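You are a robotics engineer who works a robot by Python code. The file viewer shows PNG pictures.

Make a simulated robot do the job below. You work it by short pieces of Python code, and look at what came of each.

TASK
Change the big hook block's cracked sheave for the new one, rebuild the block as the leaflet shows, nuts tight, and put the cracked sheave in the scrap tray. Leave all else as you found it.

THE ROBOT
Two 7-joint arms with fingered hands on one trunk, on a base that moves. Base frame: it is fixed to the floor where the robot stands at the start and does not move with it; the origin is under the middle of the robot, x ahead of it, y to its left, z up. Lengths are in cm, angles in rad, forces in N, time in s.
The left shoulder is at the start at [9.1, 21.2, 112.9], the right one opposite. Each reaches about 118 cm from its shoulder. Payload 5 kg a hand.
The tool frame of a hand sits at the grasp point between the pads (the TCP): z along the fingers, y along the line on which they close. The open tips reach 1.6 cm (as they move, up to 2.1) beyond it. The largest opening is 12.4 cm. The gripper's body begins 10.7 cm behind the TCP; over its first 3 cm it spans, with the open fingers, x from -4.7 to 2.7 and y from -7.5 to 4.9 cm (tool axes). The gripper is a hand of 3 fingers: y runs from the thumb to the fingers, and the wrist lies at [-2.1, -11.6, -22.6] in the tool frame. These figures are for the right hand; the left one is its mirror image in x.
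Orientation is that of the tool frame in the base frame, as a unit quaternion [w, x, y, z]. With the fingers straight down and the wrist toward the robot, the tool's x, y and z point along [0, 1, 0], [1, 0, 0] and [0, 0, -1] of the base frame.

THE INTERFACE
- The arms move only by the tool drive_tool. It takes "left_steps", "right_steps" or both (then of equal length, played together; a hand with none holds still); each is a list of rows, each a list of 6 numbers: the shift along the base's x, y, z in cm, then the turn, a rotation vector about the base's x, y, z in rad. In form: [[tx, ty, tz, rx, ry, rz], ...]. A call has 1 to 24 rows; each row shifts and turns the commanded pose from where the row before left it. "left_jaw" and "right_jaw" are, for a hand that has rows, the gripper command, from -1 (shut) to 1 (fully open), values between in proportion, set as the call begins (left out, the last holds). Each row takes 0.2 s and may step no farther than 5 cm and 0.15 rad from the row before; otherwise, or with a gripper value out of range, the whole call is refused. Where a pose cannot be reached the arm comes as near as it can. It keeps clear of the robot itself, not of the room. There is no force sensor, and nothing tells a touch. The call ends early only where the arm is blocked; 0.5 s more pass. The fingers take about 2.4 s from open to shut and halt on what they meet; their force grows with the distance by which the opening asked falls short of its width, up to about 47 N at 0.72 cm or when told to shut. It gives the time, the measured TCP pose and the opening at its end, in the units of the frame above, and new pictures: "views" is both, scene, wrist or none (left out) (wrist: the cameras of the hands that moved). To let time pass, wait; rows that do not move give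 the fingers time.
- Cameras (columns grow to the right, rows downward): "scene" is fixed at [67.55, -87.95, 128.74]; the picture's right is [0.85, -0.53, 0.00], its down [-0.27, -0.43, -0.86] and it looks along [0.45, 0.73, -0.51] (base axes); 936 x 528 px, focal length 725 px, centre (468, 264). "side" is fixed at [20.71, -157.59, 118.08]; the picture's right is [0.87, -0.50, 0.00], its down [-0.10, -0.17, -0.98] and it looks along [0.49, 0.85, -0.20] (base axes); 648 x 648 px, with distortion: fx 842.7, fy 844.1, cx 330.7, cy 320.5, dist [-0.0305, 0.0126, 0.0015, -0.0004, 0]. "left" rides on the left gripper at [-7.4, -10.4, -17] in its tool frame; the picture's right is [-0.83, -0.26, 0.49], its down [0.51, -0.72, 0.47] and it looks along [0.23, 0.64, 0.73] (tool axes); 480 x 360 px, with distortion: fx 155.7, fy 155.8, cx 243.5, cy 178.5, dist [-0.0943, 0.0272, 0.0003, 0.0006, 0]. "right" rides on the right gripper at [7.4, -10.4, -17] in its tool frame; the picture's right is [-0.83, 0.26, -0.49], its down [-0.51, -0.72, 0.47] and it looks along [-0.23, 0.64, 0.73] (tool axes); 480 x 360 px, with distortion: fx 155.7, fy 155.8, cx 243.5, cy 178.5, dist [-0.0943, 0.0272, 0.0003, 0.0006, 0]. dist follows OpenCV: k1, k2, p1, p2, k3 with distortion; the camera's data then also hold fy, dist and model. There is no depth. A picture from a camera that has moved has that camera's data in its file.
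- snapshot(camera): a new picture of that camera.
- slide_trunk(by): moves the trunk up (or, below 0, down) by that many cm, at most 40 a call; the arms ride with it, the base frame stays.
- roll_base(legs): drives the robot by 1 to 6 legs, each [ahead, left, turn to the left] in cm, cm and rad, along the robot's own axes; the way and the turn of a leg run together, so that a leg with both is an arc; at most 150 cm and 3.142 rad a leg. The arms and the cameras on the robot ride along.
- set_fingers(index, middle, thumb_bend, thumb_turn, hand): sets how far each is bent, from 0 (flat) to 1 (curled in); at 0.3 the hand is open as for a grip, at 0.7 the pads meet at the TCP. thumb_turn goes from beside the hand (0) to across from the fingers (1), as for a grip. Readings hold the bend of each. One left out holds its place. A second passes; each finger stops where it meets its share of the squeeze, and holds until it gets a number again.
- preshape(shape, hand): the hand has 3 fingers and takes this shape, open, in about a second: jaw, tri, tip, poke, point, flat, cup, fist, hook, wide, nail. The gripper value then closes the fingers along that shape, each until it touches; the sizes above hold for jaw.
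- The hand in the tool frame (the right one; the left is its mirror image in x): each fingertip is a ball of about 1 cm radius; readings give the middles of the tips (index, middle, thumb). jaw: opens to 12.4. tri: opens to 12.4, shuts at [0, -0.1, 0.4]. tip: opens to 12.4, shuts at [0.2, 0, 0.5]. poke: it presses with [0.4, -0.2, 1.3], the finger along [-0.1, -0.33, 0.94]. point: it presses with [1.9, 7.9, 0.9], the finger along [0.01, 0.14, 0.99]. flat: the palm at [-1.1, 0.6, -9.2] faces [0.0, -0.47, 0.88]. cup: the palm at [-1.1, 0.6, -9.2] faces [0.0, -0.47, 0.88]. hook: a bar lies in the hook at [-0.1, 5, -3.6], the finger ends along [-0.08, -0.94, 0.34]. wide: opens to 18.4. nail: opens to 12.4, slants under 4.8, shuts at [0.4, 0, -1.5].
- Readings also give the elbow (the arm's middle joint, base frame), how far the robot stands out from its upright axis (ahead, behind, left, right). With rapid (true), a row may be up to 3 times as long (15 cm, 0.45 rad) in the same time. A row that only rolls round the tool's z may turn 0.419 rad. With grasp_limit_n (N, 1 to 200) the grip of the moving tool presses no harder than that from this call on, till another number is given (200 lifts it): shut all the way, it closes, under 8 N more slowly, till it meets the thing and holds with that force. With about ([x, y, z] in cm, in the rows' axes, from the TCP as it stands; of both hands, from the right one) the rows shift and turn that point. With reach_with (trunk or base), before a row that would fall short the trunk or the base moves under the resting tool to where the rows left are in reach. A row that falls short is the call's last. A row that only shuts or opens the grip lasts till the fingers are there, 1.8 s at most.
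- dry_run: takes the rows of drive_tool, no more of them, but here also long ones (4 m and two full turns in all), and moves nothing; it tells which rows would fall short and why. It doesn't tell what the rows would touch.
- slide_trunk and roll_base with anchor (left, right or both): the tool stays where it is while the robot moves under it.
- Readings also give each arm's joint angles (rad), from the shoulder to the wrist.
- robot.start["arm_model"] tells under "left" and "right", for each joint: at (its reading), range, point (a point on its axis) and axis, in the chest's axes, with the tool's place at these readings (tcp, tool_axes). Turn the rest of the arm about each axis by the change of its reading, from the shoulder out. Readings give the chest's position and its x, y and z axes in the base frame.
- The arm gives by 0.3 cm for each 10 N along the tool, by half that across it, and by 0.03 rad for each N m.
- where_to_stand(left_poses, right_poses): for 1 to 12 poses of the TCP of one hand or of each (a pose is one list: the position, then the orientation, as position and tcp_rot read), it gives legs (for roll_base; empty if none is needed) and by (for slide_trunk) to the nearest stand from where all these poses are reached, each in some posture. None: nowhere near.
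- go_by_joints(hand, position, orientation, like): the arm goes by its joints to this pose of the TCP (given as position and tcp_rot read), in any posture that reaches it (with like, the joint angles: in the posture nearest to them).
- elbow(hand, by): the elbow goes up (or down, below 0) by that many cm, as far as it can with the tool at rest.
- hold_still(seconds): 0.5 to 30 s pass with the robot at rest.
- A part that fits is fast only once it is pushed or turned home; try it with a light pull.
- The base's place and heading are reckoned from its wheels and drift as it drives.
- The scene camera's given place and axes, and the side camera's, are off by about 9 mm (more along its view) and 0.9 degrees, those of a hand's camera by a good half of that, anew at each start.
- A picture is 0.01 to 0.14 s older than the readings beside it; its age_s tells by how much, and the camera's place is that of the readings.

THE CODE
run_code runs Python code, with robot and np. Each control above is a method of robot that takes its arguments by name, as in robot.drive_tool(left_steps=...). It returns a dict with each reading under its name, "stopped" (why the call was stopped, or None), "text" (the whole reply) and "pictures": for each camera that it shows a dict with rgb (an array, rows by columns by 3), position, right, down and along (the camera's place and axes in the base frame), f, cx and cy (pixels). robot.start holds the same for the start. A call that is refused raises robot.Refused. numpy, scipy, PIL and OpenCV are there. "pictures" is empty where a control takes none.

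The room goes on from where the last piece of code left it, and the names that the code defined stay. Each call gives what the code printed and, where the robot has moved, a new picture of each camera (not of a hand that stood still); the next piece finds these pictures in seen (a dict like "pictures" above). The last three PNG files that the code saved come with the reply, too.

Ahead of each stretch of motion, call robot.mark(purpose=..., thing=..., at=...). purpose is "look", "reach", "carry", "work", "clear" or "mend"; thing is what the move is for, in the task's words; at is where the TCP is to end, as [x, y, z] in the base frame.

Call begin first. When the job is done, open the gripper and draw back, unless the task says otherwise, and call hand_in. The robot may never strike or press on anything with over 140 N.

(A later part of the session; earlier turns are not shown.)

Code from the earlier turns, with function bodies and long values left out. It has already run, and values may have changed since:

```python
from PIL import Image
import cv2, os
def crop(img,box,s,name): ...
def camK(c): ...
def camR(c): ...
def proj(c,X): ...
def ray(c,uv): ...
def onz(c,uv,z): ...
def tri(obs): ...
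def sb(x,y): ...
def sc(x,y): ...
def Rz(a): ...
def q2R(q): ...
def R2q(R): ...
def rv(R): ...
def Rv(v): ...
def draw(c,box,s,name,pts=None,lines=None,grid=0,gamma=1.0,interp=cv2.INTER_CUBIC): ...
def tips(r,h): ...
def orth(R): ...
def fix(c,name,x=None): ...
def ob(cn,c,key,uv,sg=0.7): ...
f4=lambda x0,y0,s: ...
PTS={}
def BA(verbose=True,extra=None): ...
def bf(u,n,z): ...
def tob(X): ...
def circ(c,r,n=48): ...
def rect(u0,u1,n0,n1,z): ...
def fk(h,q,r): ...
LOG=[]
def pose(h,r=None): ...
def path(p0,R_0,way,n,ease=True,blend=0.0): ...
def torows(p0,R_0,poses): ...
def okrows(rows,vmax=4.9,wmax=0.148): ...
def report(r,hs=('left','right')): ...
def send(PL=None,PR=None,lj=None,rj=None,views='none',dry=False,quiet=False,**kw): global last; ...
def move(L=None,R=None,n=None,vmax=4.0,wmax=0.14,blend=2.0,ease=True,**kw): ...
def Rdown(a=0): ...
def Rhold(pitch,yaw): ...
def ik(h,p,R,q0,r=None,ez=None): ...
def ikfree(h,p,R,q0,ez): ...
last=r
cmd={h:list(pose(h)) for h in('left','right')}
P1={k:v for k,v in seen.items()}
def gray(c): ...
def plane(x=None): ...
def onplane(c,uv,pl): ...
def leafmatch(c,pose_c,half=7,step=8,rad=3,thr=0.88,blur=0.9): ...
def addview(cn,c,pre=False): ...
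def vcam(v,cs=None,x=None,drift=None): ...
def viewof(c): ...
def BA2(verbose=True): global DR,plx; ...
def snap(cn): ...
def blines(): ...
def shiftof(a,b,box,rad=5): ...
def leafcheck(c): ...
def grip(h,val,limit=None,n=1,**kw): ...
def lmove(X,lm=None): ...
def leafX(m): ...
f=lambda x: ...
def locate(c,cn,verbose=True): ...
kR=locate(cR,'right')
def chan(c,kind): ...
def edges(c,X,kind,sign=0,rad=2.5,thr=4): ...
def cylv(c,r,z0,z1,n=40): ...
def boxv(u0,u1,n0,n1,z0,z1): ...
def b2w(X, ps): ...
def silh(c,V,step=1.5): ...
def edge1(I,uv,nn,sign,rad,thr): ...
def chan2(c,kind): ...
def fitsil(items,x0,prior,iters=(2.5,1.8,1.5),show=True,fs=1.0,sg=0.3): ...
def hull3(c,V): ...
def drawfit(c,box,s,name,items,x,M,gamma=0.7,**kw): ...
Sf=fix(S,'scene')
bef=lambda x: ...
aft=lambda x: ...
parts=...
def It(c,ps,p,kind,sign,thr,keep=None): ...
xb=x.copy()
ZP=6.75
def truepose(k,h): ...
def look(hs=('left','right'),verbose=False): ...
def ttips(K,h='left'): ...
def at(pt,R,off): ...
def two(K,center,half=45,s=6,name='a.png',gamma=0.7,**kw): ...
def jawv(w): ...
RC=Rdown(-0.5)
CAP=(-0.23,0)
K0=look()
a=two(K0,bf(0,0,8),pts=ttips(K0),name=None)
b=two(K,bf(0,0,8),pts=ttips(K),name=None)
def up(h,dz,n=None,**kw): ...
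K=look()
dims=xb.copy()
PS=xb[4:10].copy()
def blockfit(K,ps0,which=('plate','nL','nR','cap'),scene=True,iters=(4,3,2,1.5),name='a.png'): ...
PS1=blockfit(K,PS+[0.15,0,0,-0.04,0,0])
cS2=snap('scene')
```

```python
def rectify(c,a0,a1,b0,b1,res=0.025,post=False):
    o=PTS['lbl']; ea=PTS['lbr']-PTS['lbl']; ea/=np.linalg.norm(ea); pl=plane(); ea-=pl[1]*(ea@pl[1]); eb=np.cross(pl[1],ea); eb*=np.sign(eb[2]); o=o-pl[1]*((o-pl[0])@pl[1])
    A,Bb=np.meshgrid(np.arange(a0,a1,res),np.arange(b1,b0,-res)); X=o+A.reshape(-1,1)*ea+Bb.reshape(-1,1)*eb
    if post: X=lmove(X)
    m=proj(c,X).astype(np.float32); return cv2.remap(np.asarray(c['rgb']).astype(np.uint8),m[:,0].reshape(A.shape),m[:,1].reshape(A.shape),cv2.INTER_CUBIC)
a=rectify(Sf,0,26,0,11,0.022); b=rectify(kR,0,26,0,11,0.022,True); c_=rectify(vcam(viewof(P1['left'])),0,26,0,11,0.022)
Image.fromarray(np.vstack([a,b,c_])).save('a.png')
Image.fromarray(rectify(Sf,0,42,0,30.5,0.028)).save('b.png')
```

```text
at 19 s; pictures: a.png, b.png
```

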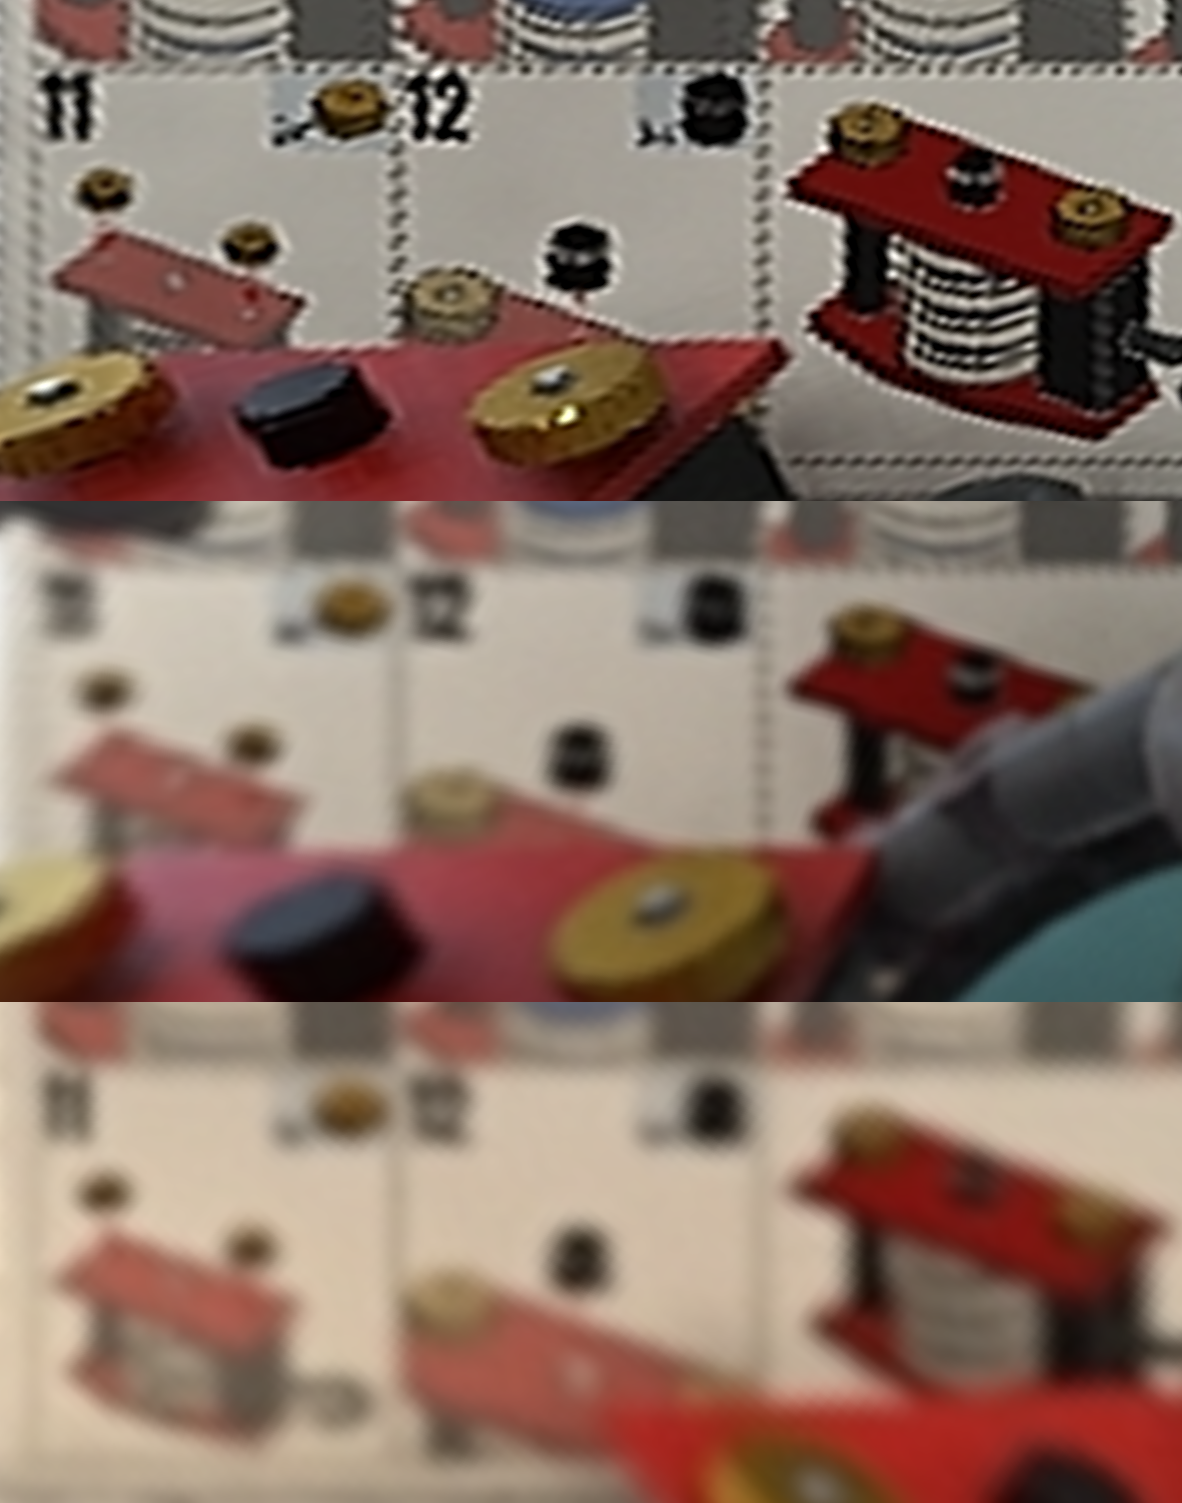

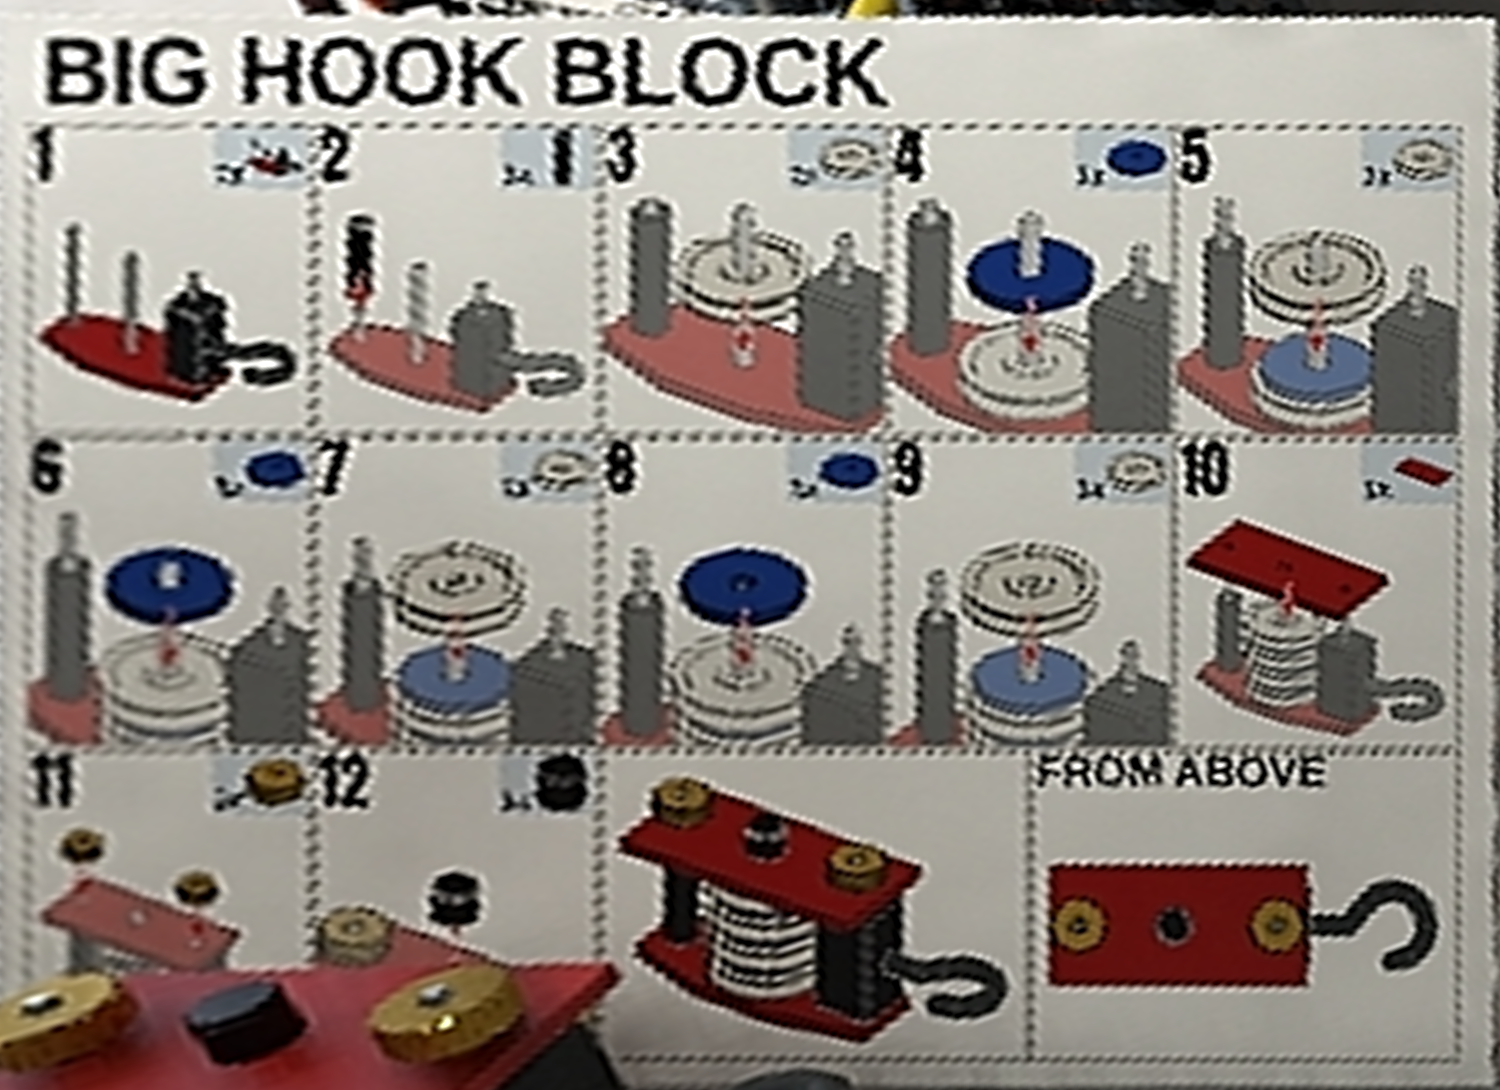

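```python
PS=PS1.copy()
def bw(u,n,z): return b2w([u,n,z],PS)[0]
def wb(X):
    o=bw(0,0,0); M=np.array([bw(1,0,0)-o,bw(0,1,0)-o,bw(0,0,1)-o]); return (np.array(X)-o)@M.T
def Rb(a):
    o=bw(0,0,0); u,n,z=bw(1,0,0)-o,bw(0,1,0)-o,bw(0,0,1)-o
    return Rv(z*a)@np.c_[-u,n,-z]
ZP=6.70
RC=Rb(-0.45)
robot.mark(purpose='mend',thing='axle cap (grip again)',at=list(at(bw(*CAP,ZP+1.6),RC,(.35,.15,0))))
r=move(L=[(at(bw(*CAP,ZP+3.2),RC,(.35,.15,0)),RC)],lj=jawv(2.6),n=3,quiet=True)
r=move(L=[(at(bw(*CAP,ZP+1.25),RC,(.35,.15,0)),RC)],n=4)
K0=look(); print(wb(ttips(K0)))
r=send(PL=[tuple(cmd['left'])],PR=[tuple(cmd['right'])],lj=-1,rj=-1,grasp_limit_n=200)
K=look(); print(wb(ttips(K)))
a=two(K0,bf(0,0,8),pts=ttips(K0),name=None);b=two(K,bf(0,0,8),pts=ttips(K),name=None); Image.fromarray(np.vstack([a,b])).save('a.png')
```

```text
t 20.8 stopped None
left pos [94.9  -0.25 83.38] blk [-0.07 -0.24  8.23] err [-0.04 -0.    0.22] rot err(mrad) [ 0.41  0.96 -4.63] w 2.62 
   tips [[-0.83, 2.21, 0.57], [1.51, 2.34, 0.59], [-0.06, -2.38, 0.39]] bend [0.62, 0.62, 0.62, 1.0] elb [57.01, 34.23, 86.77] q [1.506, 0.332, -0.796, 1.682, 0.482, -1.536, 0.623]
left true [ 0.03 -0.19  8.26] minus cmd (u,n,z) [0.09 0.01 0.24] rot [ 2.81 -1.05 -5.17] n 164
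right true [4.95 0.07 3.81] minus cmd (u,n,z) [ 0.15 -0.05  0.21] rot [-6.94 -0.25  1.47] n 262
[[ 1.83  1.36  7.62]
 [-0.22  2.51  7.61]
 [-0.88 -2.42  7.8 ]]
t 22.5 stopped None
left pos [94.87 -0.16 83.7 ] blk [-0.16 -0.24  8.55] err [-0.07  0.09  0.54] rot err(mrad) [ 0.41  0.96 -4.63] w 0.0 
   tips [[-1.12, 0.81, 0.61], [1.71, 0.91, 0.61], [-0.02, -1.18, 0.37]] bend [0.68, 0.7, 0.7, 1.0] elb [57.01, 34.23, 86.77] q [1.506, 0.332, -0.796, 1.681, 0.482, -1.534, 0.623]
right pos [96.66 -4.76 78.95] blk [4.76 0.08 3.8 ] err [-0.06  0.02  0.2 ] rot err(mrad) [3.09 5.99 2.82] w 2.07 
   tips [[0.36, 2.01, 0.41], [-1.52, 2.12, 0.34], [-0.22, -2.27, 0.31]] bend [0.64, 0.63, 0.62, 1.0] elb [48.47, -39.79, 79.96] q [1.253, 0.433, -0.459, 1.377, -1.655, 1.009, -2.824]
left true [-0.18 -0.17  8.59] minus cmd (u,n,z) [-0.13  0.03  0.57] rot [ 1.43 -0.7  -3.98] n 167
right true [4.79 0.15 3.89] minus cmd (u,n,z) [-0.01  0.02  0.29] rot [1.74 2.32 3.7 ] n 254
[[ 1.25 -0.    7.91]
 [-1.25  1.33  7.92]
 [-0.61 -1.31  8.15]]
at 23 s; pictures: scene, right, left, side, a.png
```

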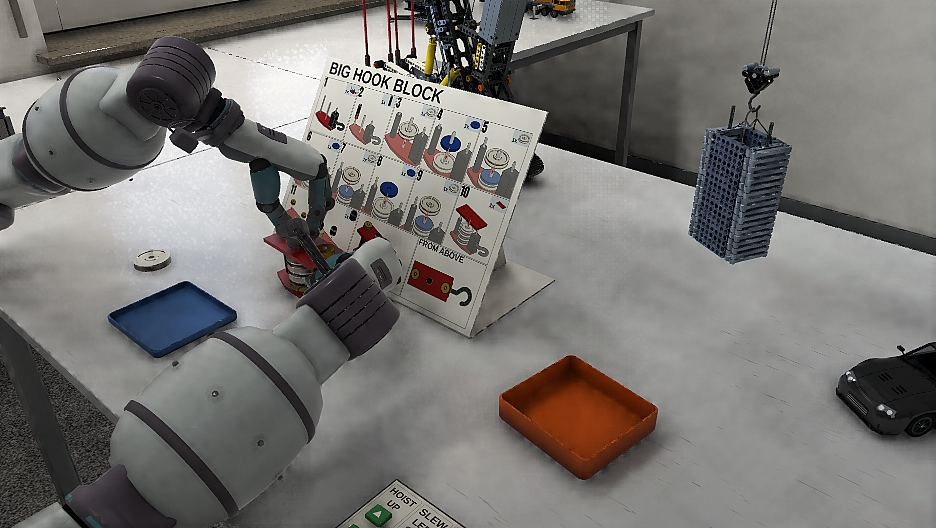

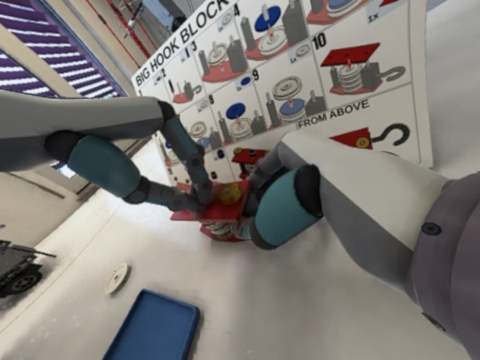

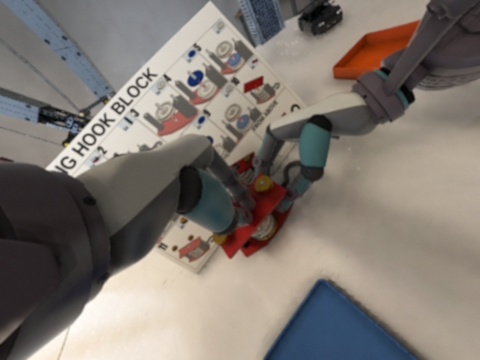

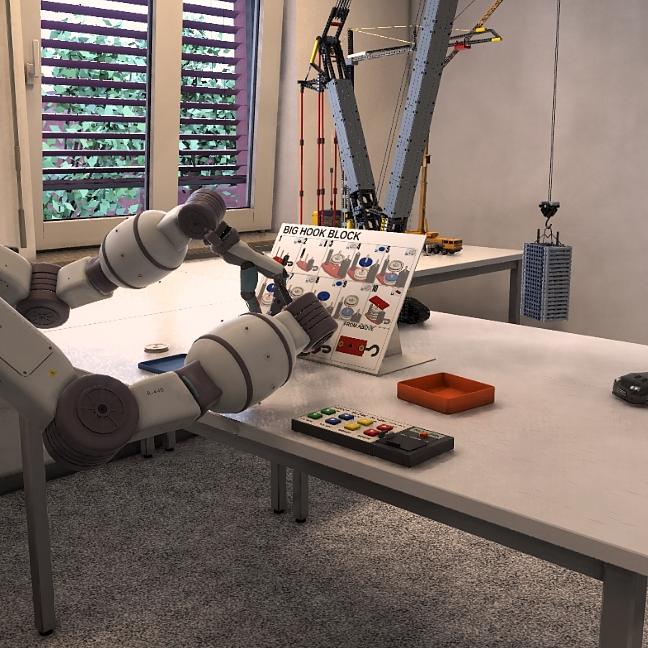

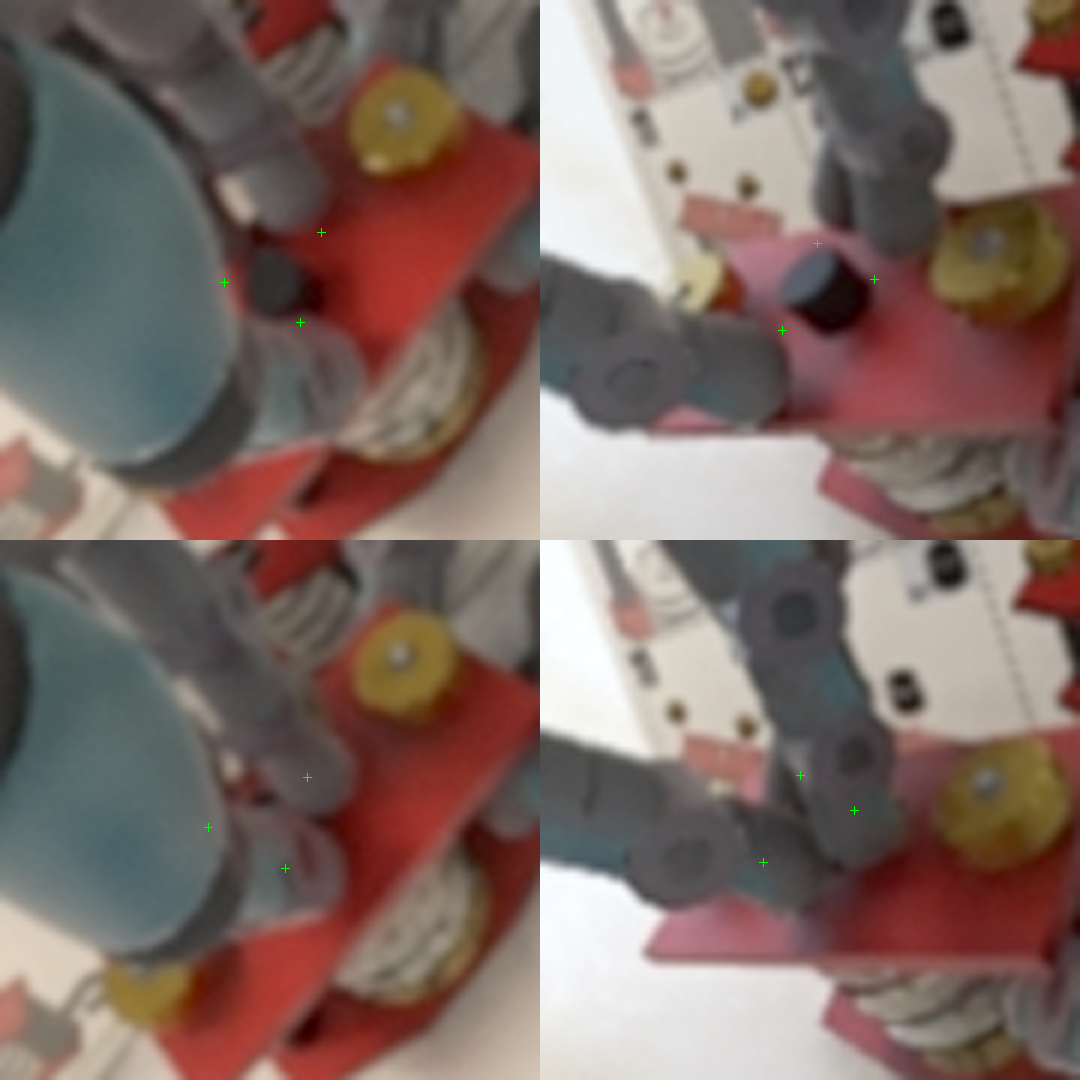

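```python
def lift(dz,n=None,**kw):
    return move(L=[(cmd['left'][0]-cmd['left'][1][:,2]*dz,cmd['left'][1])],n=n,**kw)
robot.mark(purpose='work',thing='axle cap (pull off)',at=list(cmd['left'][0]+[0,0,3]))
r=lift(1.1,n=4)
K=look(); print(wb(ttips(K))); print(last['right_fingertips'])
two(K,bf(0,0,8.5),pts=ttips(K))
```

```text
t 24.0 stopped None
left pos [94.68 -0.21 84.23] blk [-0.17 -0.44  9.08] err [-0.22  0.05 -0.03] rot err(mrad) [ 3.44  3.49 -1.75] w 0.0 
   tips [[-1.07, 1.02, 0.67], [1.93, 0.76, 0.61], [0.34, -0.11, 0.16]] bend [0.67, 0.7, 0.75, 1.0] elb [57.23, 34.09, 86.92] q [1.513, 0.33, -0.792, 1.689, 0.487, -1.552, 0.623]
left true [-0.16 -0.39  9.17] minus cmd (u,n,z) [-0.1  -0.15  0.05] rot [ 2.38  0.21 -1.49] n 150
right true [4.99 0.37 3.75] minus cmd (u,n,z) [0.19 0.25 0.15] rot [  0.9   -0.56 -11.29] n 266
[[ 1.33  0.01  8.44]
 [-1.48  1.09  8.5 ]
 [-0.43 -0.39  8.95]]
[[0.27, 2.0, 0.48], [-1.65, 2.02, 0.38], [0.11, -2.21, 0.38]]
at 24 s; pictures: scene, left, side, a.png
```

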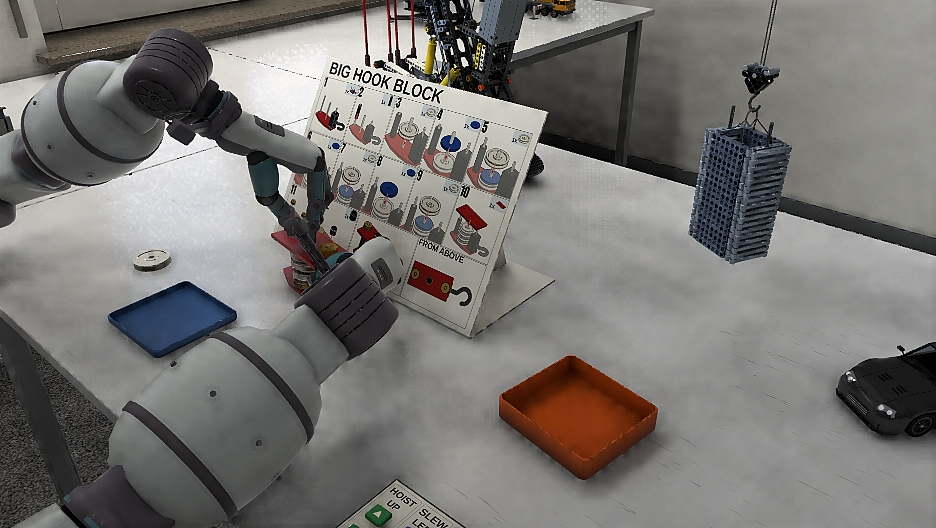

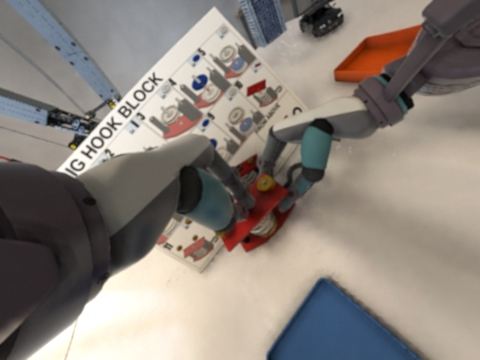

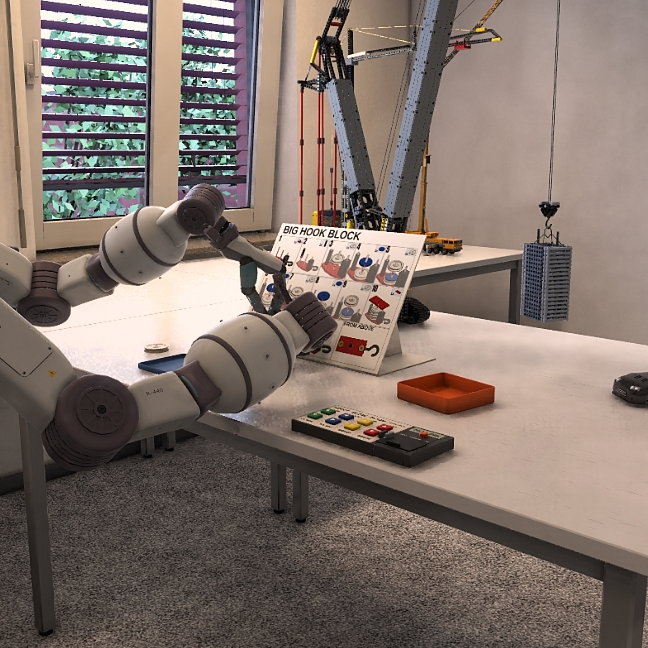

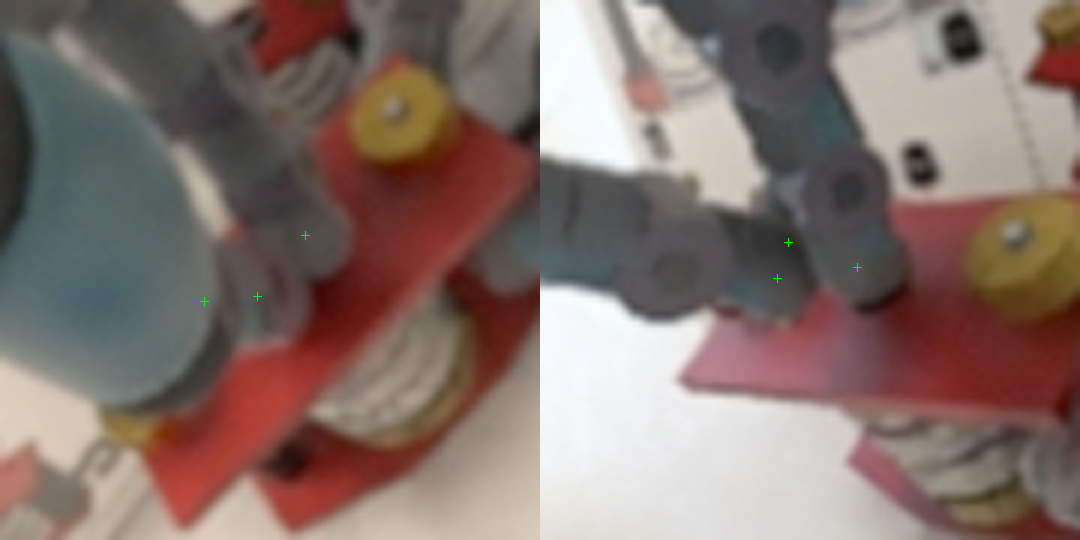

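```python
robot.mark(purpose='mend',thing='axle cap (let go)',at=list(cmd['left'][0]+[0,0,2.5]))
r=lift(2.5,n=7,lj=jawv(2.0))
K=look(); print(last['right_fingertips'],last['right_grip_width'])
cS=snap('scene'); leafcheck(cS)
two(K,bf(0,0,6),half=55,s=6)
draw(fix(cS,'scene'),(240,190,350,305),9,'b.png',gamma=.7,grid=10)
```

```text
t 26.2 stopped None
left pos [94.9  -0.17 86.85] blk [-0.14 -0.22 11.7 ] err [0.1  0.1  0.09] rot err(mrad) [ 0.41  0.96 -4.63] w 2.06 
   tips [[-0.98, 1.92, 0.44], [1.69, 2.02, 0.41], [0.08, -2.11, 0.43]] bend [0.64, 0.64, 0.64, 1.0] elb [58.15, 34.21, 88.11] q [1.55, 0.33, -0.785, 1.695, 0.511, -1.581, 0.623]
left true [-0.16 -0.25 11.73] minus cmd (u,n,z) [-0.09  0.09  0.12] rot [ 0.91 -1.16 -4.74] n 123
right true [4.84 0.07 3.9 ] minus cmd (u,n,z) [ 0.04 -0.06  0.3 ] rot [ 1.58  3.67 -3.53] n 250
[[0.61, 2.08, 0.4], [-1.45, 2.14, 0.43], [-0.02, -2.27, 0.35]] 1.92
(480, 115, 540, 190) [ 0.27 -0.1 ] 0.898
(330, 58, 400, 100) [ 0.13 -0.03] 0.943
(420, 270, 480, 320) [ 0.47 -0.32] 0.921
(500, 355, 660, 470) [0. 0.] 0.996
(105, 280, 240, 330) [0.11 0.12] 0.676
at 26 s; pictures: scene, left, side, a.png, b.png
```

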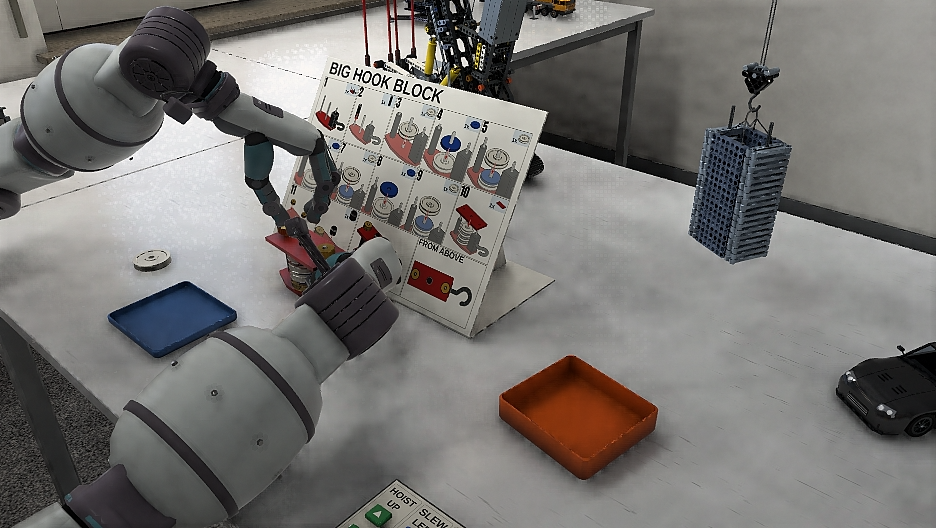

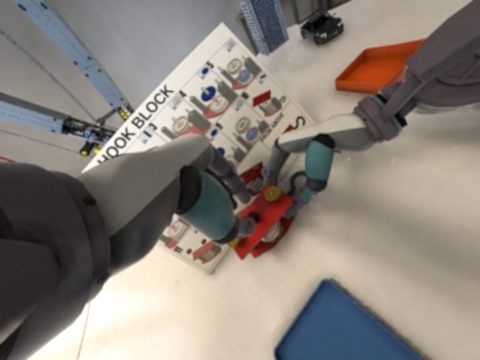

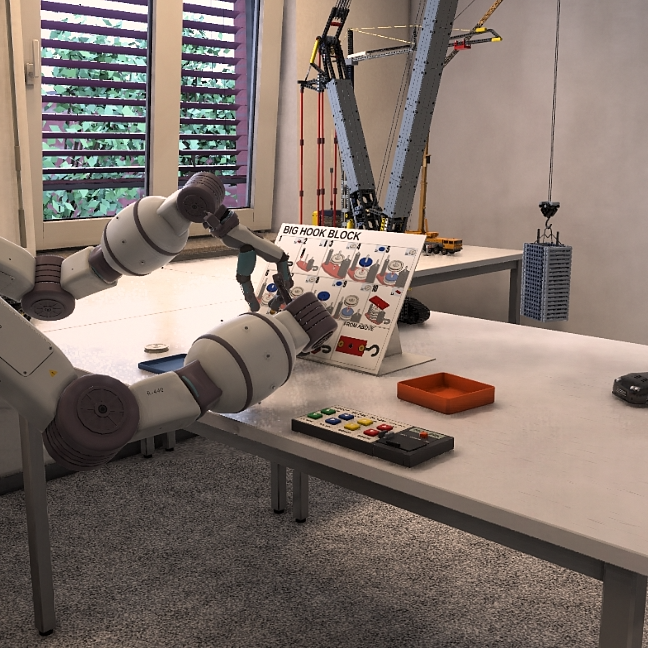

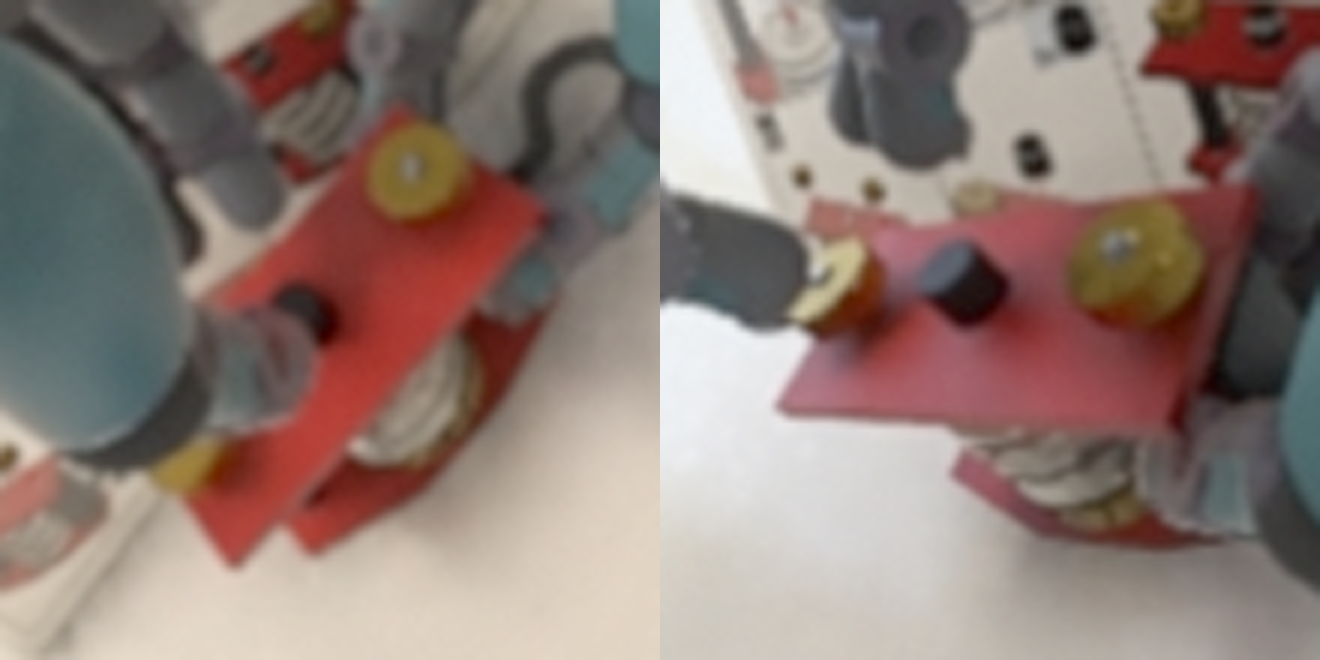

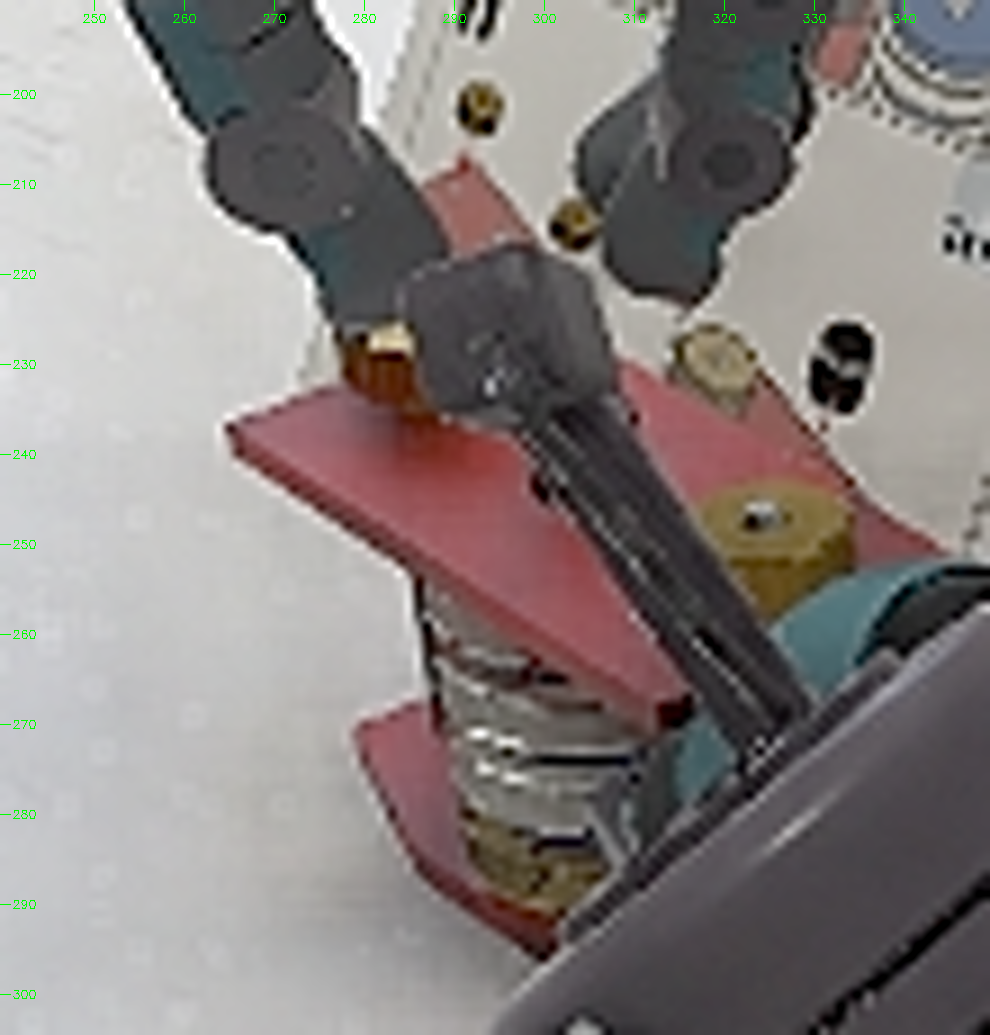

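```python
PS=blockfit(K,PS+[0.25,0.05,0,-0.055,-0.01,0])
robot.mark(purpose='reach',thing='axle cap',at=list(bw(*CAP,ZP+1)))
r=robot.preshape(shape='nail',hand='left'); last=r; report(r,['left'])
RC=Rb(-0.35)
r=move(L=[(at(bw(*CAP,ZP+3.6),RC,(-.4,0,0)),RC)],lj=jawv(2.7),n=10)
K=look(); print(wb(ttips(K)))
two(K,bf(0,0,10),half=55,s=6,name='b.png',pts=ttips(K))
draw(fix(snap('scene'),'scene'),(235,140,355,260),9,'c.png',gamma=.7,grid=10,pts=ttips(K))
```

```text
n [90, 6, 28, 15, 72, 15, 32, 24, 51, 0, 21] med 0.24504494978024982
pose [95.674, -0.124, 75.166, 0.205, 0.01, 0.003] [0.031, 0.026, 0.013, 0.002, 0.004, 0.003]
t 27.1 stopped None
left pos [94.89 -0.18 86.82] blk [-0.14 -0.23 11.67] err [0.09 0.09 0.06] rot err(mrad) [ 0.41  0.96 -4.63] w 10.98 
   tips [[-0.13, 7.01, 0.23], [1.37, -0.43, -5.39], [0.05, -7.12, 0.11]] bend [0.31, 0.92, 0.34, 0.98] elb [58.15, 34.21, 88.11] q [1.548, 0.328, -0.785, 1.695, 0.511, -1.581, 0.623]
t 29.5 stopped None
left pos [95.48  0.51 85.52] blk [-0.62  0.54 10.37] err [-0.11  0.07  0.05] rot err(mrad) [-0.3  -2.81  2.08] w 2.62 
   tips [[-0.49, 2.37, -1.45], [1.29, -0.49, -5.72], [-0.39, -2.42, -1.57]] bend [0.71, 0.93, 0.5, 1.0] elb [58.16, 33.69, 87.95] q [1.541, 0.321, -0.78, 1.663, 0.492, -1.59, 0.656]
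left true [-0.62  0.59 10.32] minus cmd (u,n,z) [-0.1  -0.04 -0.  ] rot [ 0.05 -2.57 -1.43] n 154
right true [4.86 0.17 4.  ] minus cmd (u,n,z) [0.06 0.04 0.4 ] rot [ 1.69  5.02 -2.75] n 239
[[ 0.58  2.14 11.75]
 [-2.08  0.06 16.02]
 [-1.17 -2.32 11.86]]
at 30 s; pictures: scene, left, side, a.png, b.png, c.png
```

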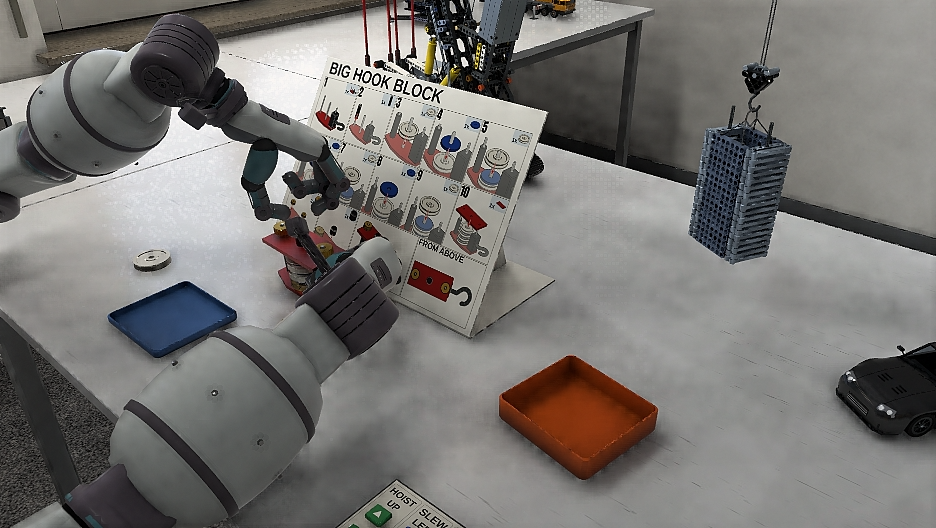

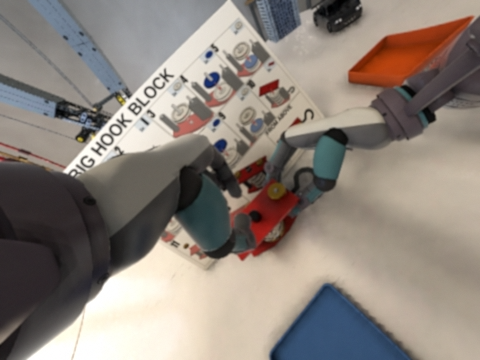

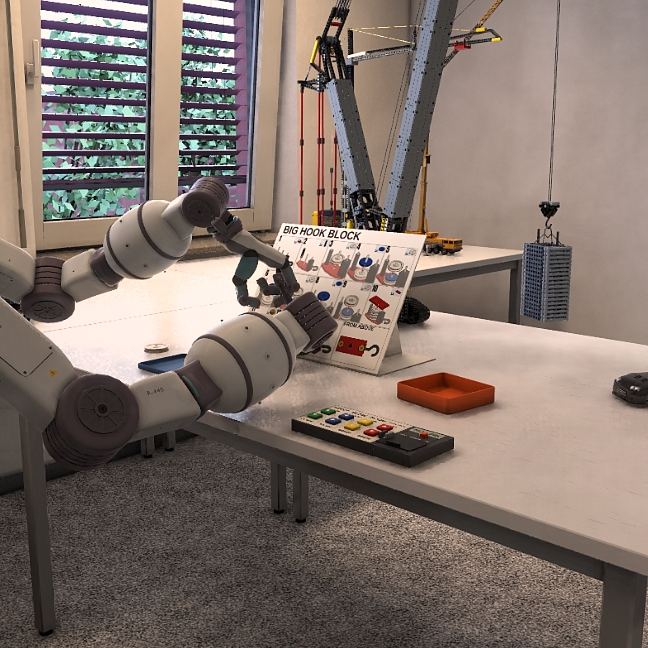

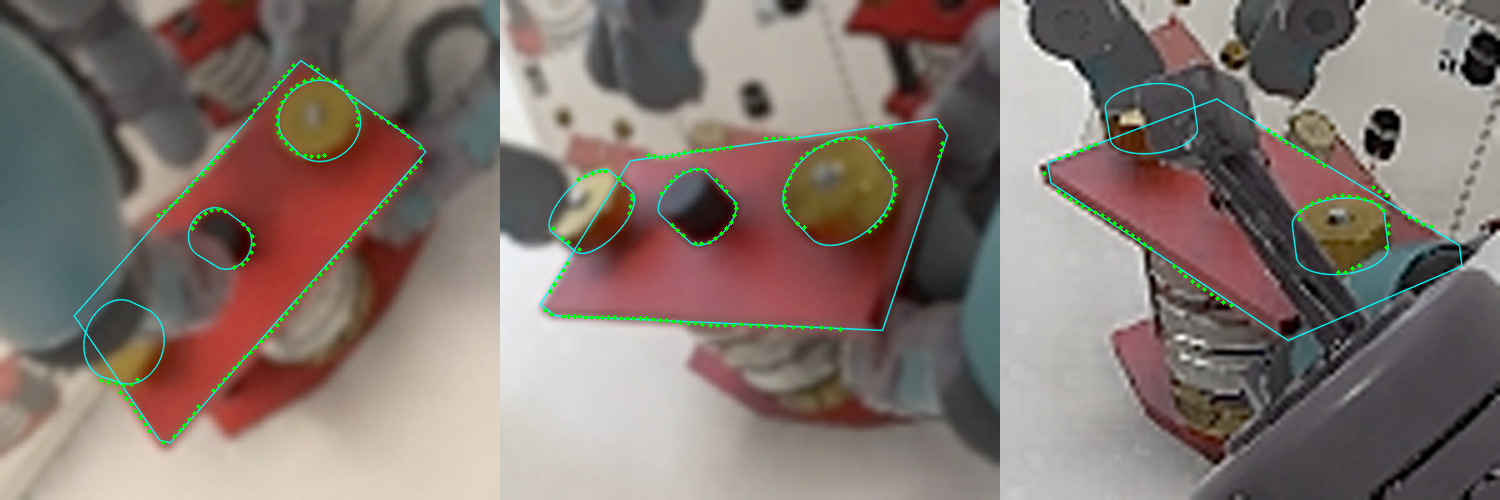

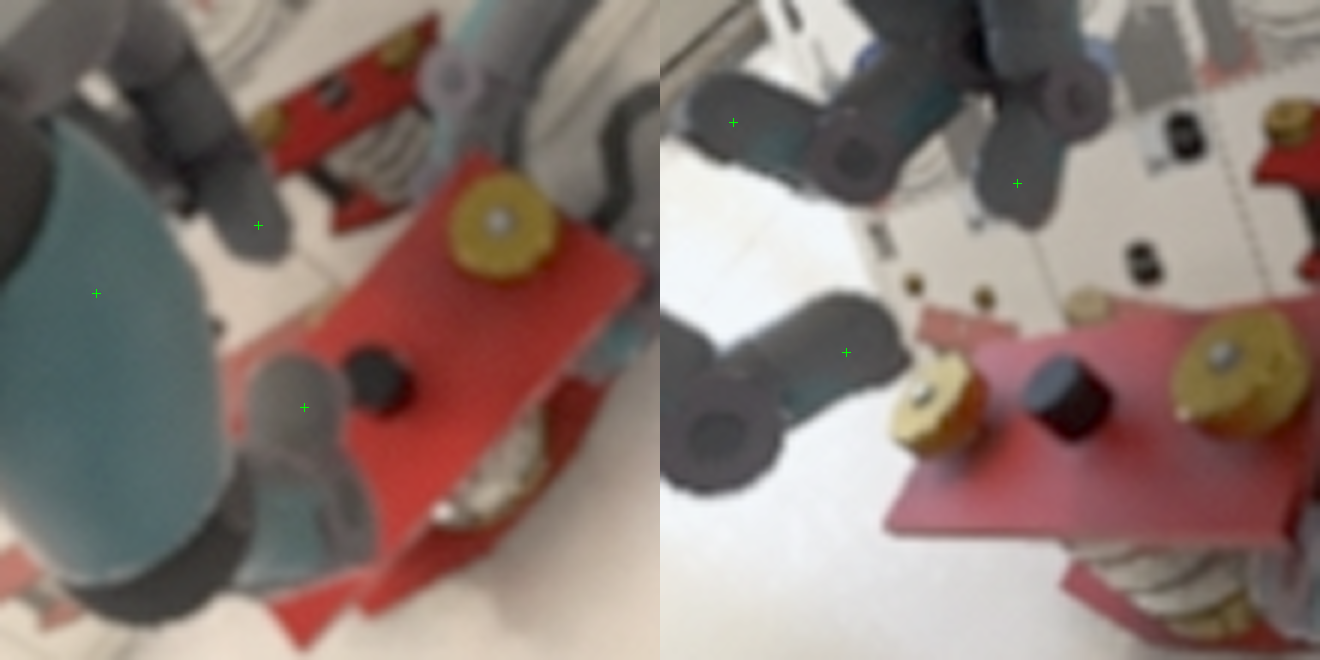

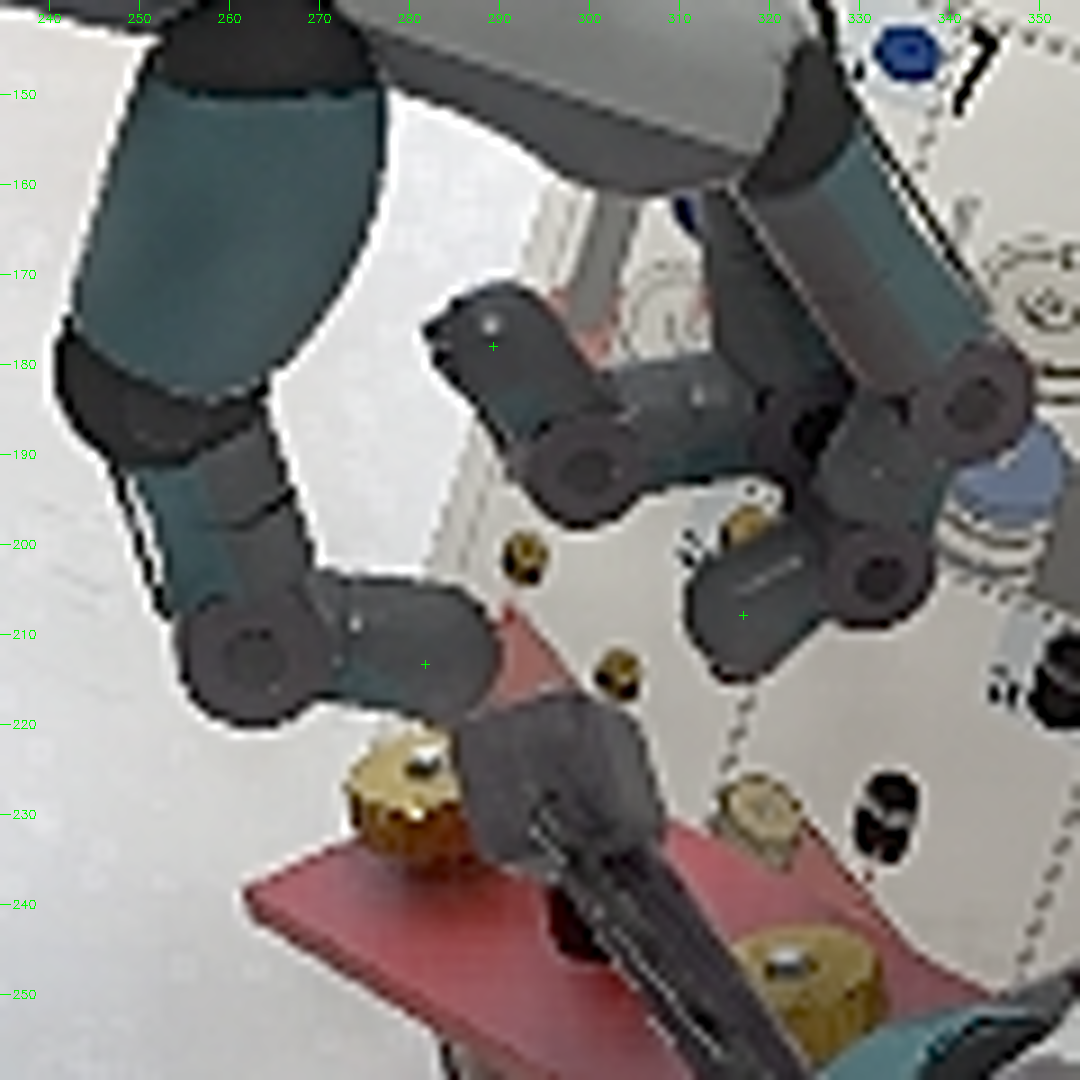

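```python
for r_,c_ in LOG[-9:]: print(r_['t'],r_['right_fingertips'],r_['right_grip_width'],r_['right_bend'])
K=look()
PS=blockfit(K,PS+[-0.2,-0.05,0,0.04,0.0,0])
print(wb(ttips(K,'right')))
def beamlines(): return [b2w([[3.6,-1.4,z],[6,-1.4,z],[6,1.4,z],[3.6,1.4,z],[3.6,-1.4,z]],PS) for z in(0.55,6.05)]
two(K,bw(4,0,4),half=45,s=7,name='b.png',pts=ttips(K,'right'),lines=beamlines(),gamma=0.55)
```

```text
12.3 [[0.89, 2.1, 0.39], [-1.5, 2.29, 0.36], [0.0, -2.19, 0.29]] 2.48 [0.63, 0.62, 0.62, 1.0]
13.2 [[0.89, 2.1, 0.39], [-1.5, 2.29, 0.36], [0.0, -2.19, 0.29]] 2.48 [0.63, 0.62, 0.62, 1.0]
15.3 [[0.89, 2.1, 0.39], [-1.53, 2.17, 0.41], [0.08, -2.24, 0.32]] 2.41 [0.64, 0.63, 0.62, 1.0]
19.8 [[0.82, 2.12, 0.45], [-1.64, 2.27, 0.42], [-0.09, -2.32, 0.36]] 2.41 [0.64, 0.63, 0.62, 1.0]
20.8 [[0.82, 2.12, 0.45], [-1.64, 2.27, 0.42], [-0.09, -2.32, 0.36]] 2.37 [0.63, 0.63, 0.62, 1.0]
22.5 [[0.36, 2.01, 0.41], [-1.52, 2.12, 0.34], [-0.22, -2.27, 0.31]] 2.07 [0.64, 0.63, 0.62, 1.0]
24.0 [[0.27, 2.0, 0.48], [-1.65, 2.02, 0.38], [0.11, -2.21, 0.38]] 2.04 [0.63, 0.64, 0.62, 1.0]
26.2 [[0.61, 2.08, 0.4], [-1.45, 2.14, 0.43], [-0.02, -2.27, 0.35]] 1.92 [0.63, 0.63, 0.62, 1.0]
29.5 [[0.97, 1.95, 0.45], [-1.37, 2.19, 0.51], [-0.04, -2.21, 0.29]] 1.97 [0.64, 0.62, 0.62, 1.0]
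left true [-0.61  0.59 10.33] minus cmd (u,n,z) [-0.09 -0.04  0.01] rot [ 0.11 -2.74 -1.32] n 155
right true [4.86 0.17 4.  ] minus cmd (u,n,z) [0.06 0.04 0.4 ] rot [ 1.68  4.94 -2.8 ] n 239
n [85, 0, 28, 19, 62, 24, 30, 26, 34, 11, 22] med 0.2995499923398374
pose [95.603, -0.168, 75.265, 0.219, 0.034, -0.004] [0.035, 0.028, 0.013, 0.003, 0.005, 0.003]
[[ 3.91  2.22  4.41]
 [ 5.01  2.4   2.34]
 [ 4.63 -1.96  3.77]]
at 30 s; pictures: a.png, b.png
```

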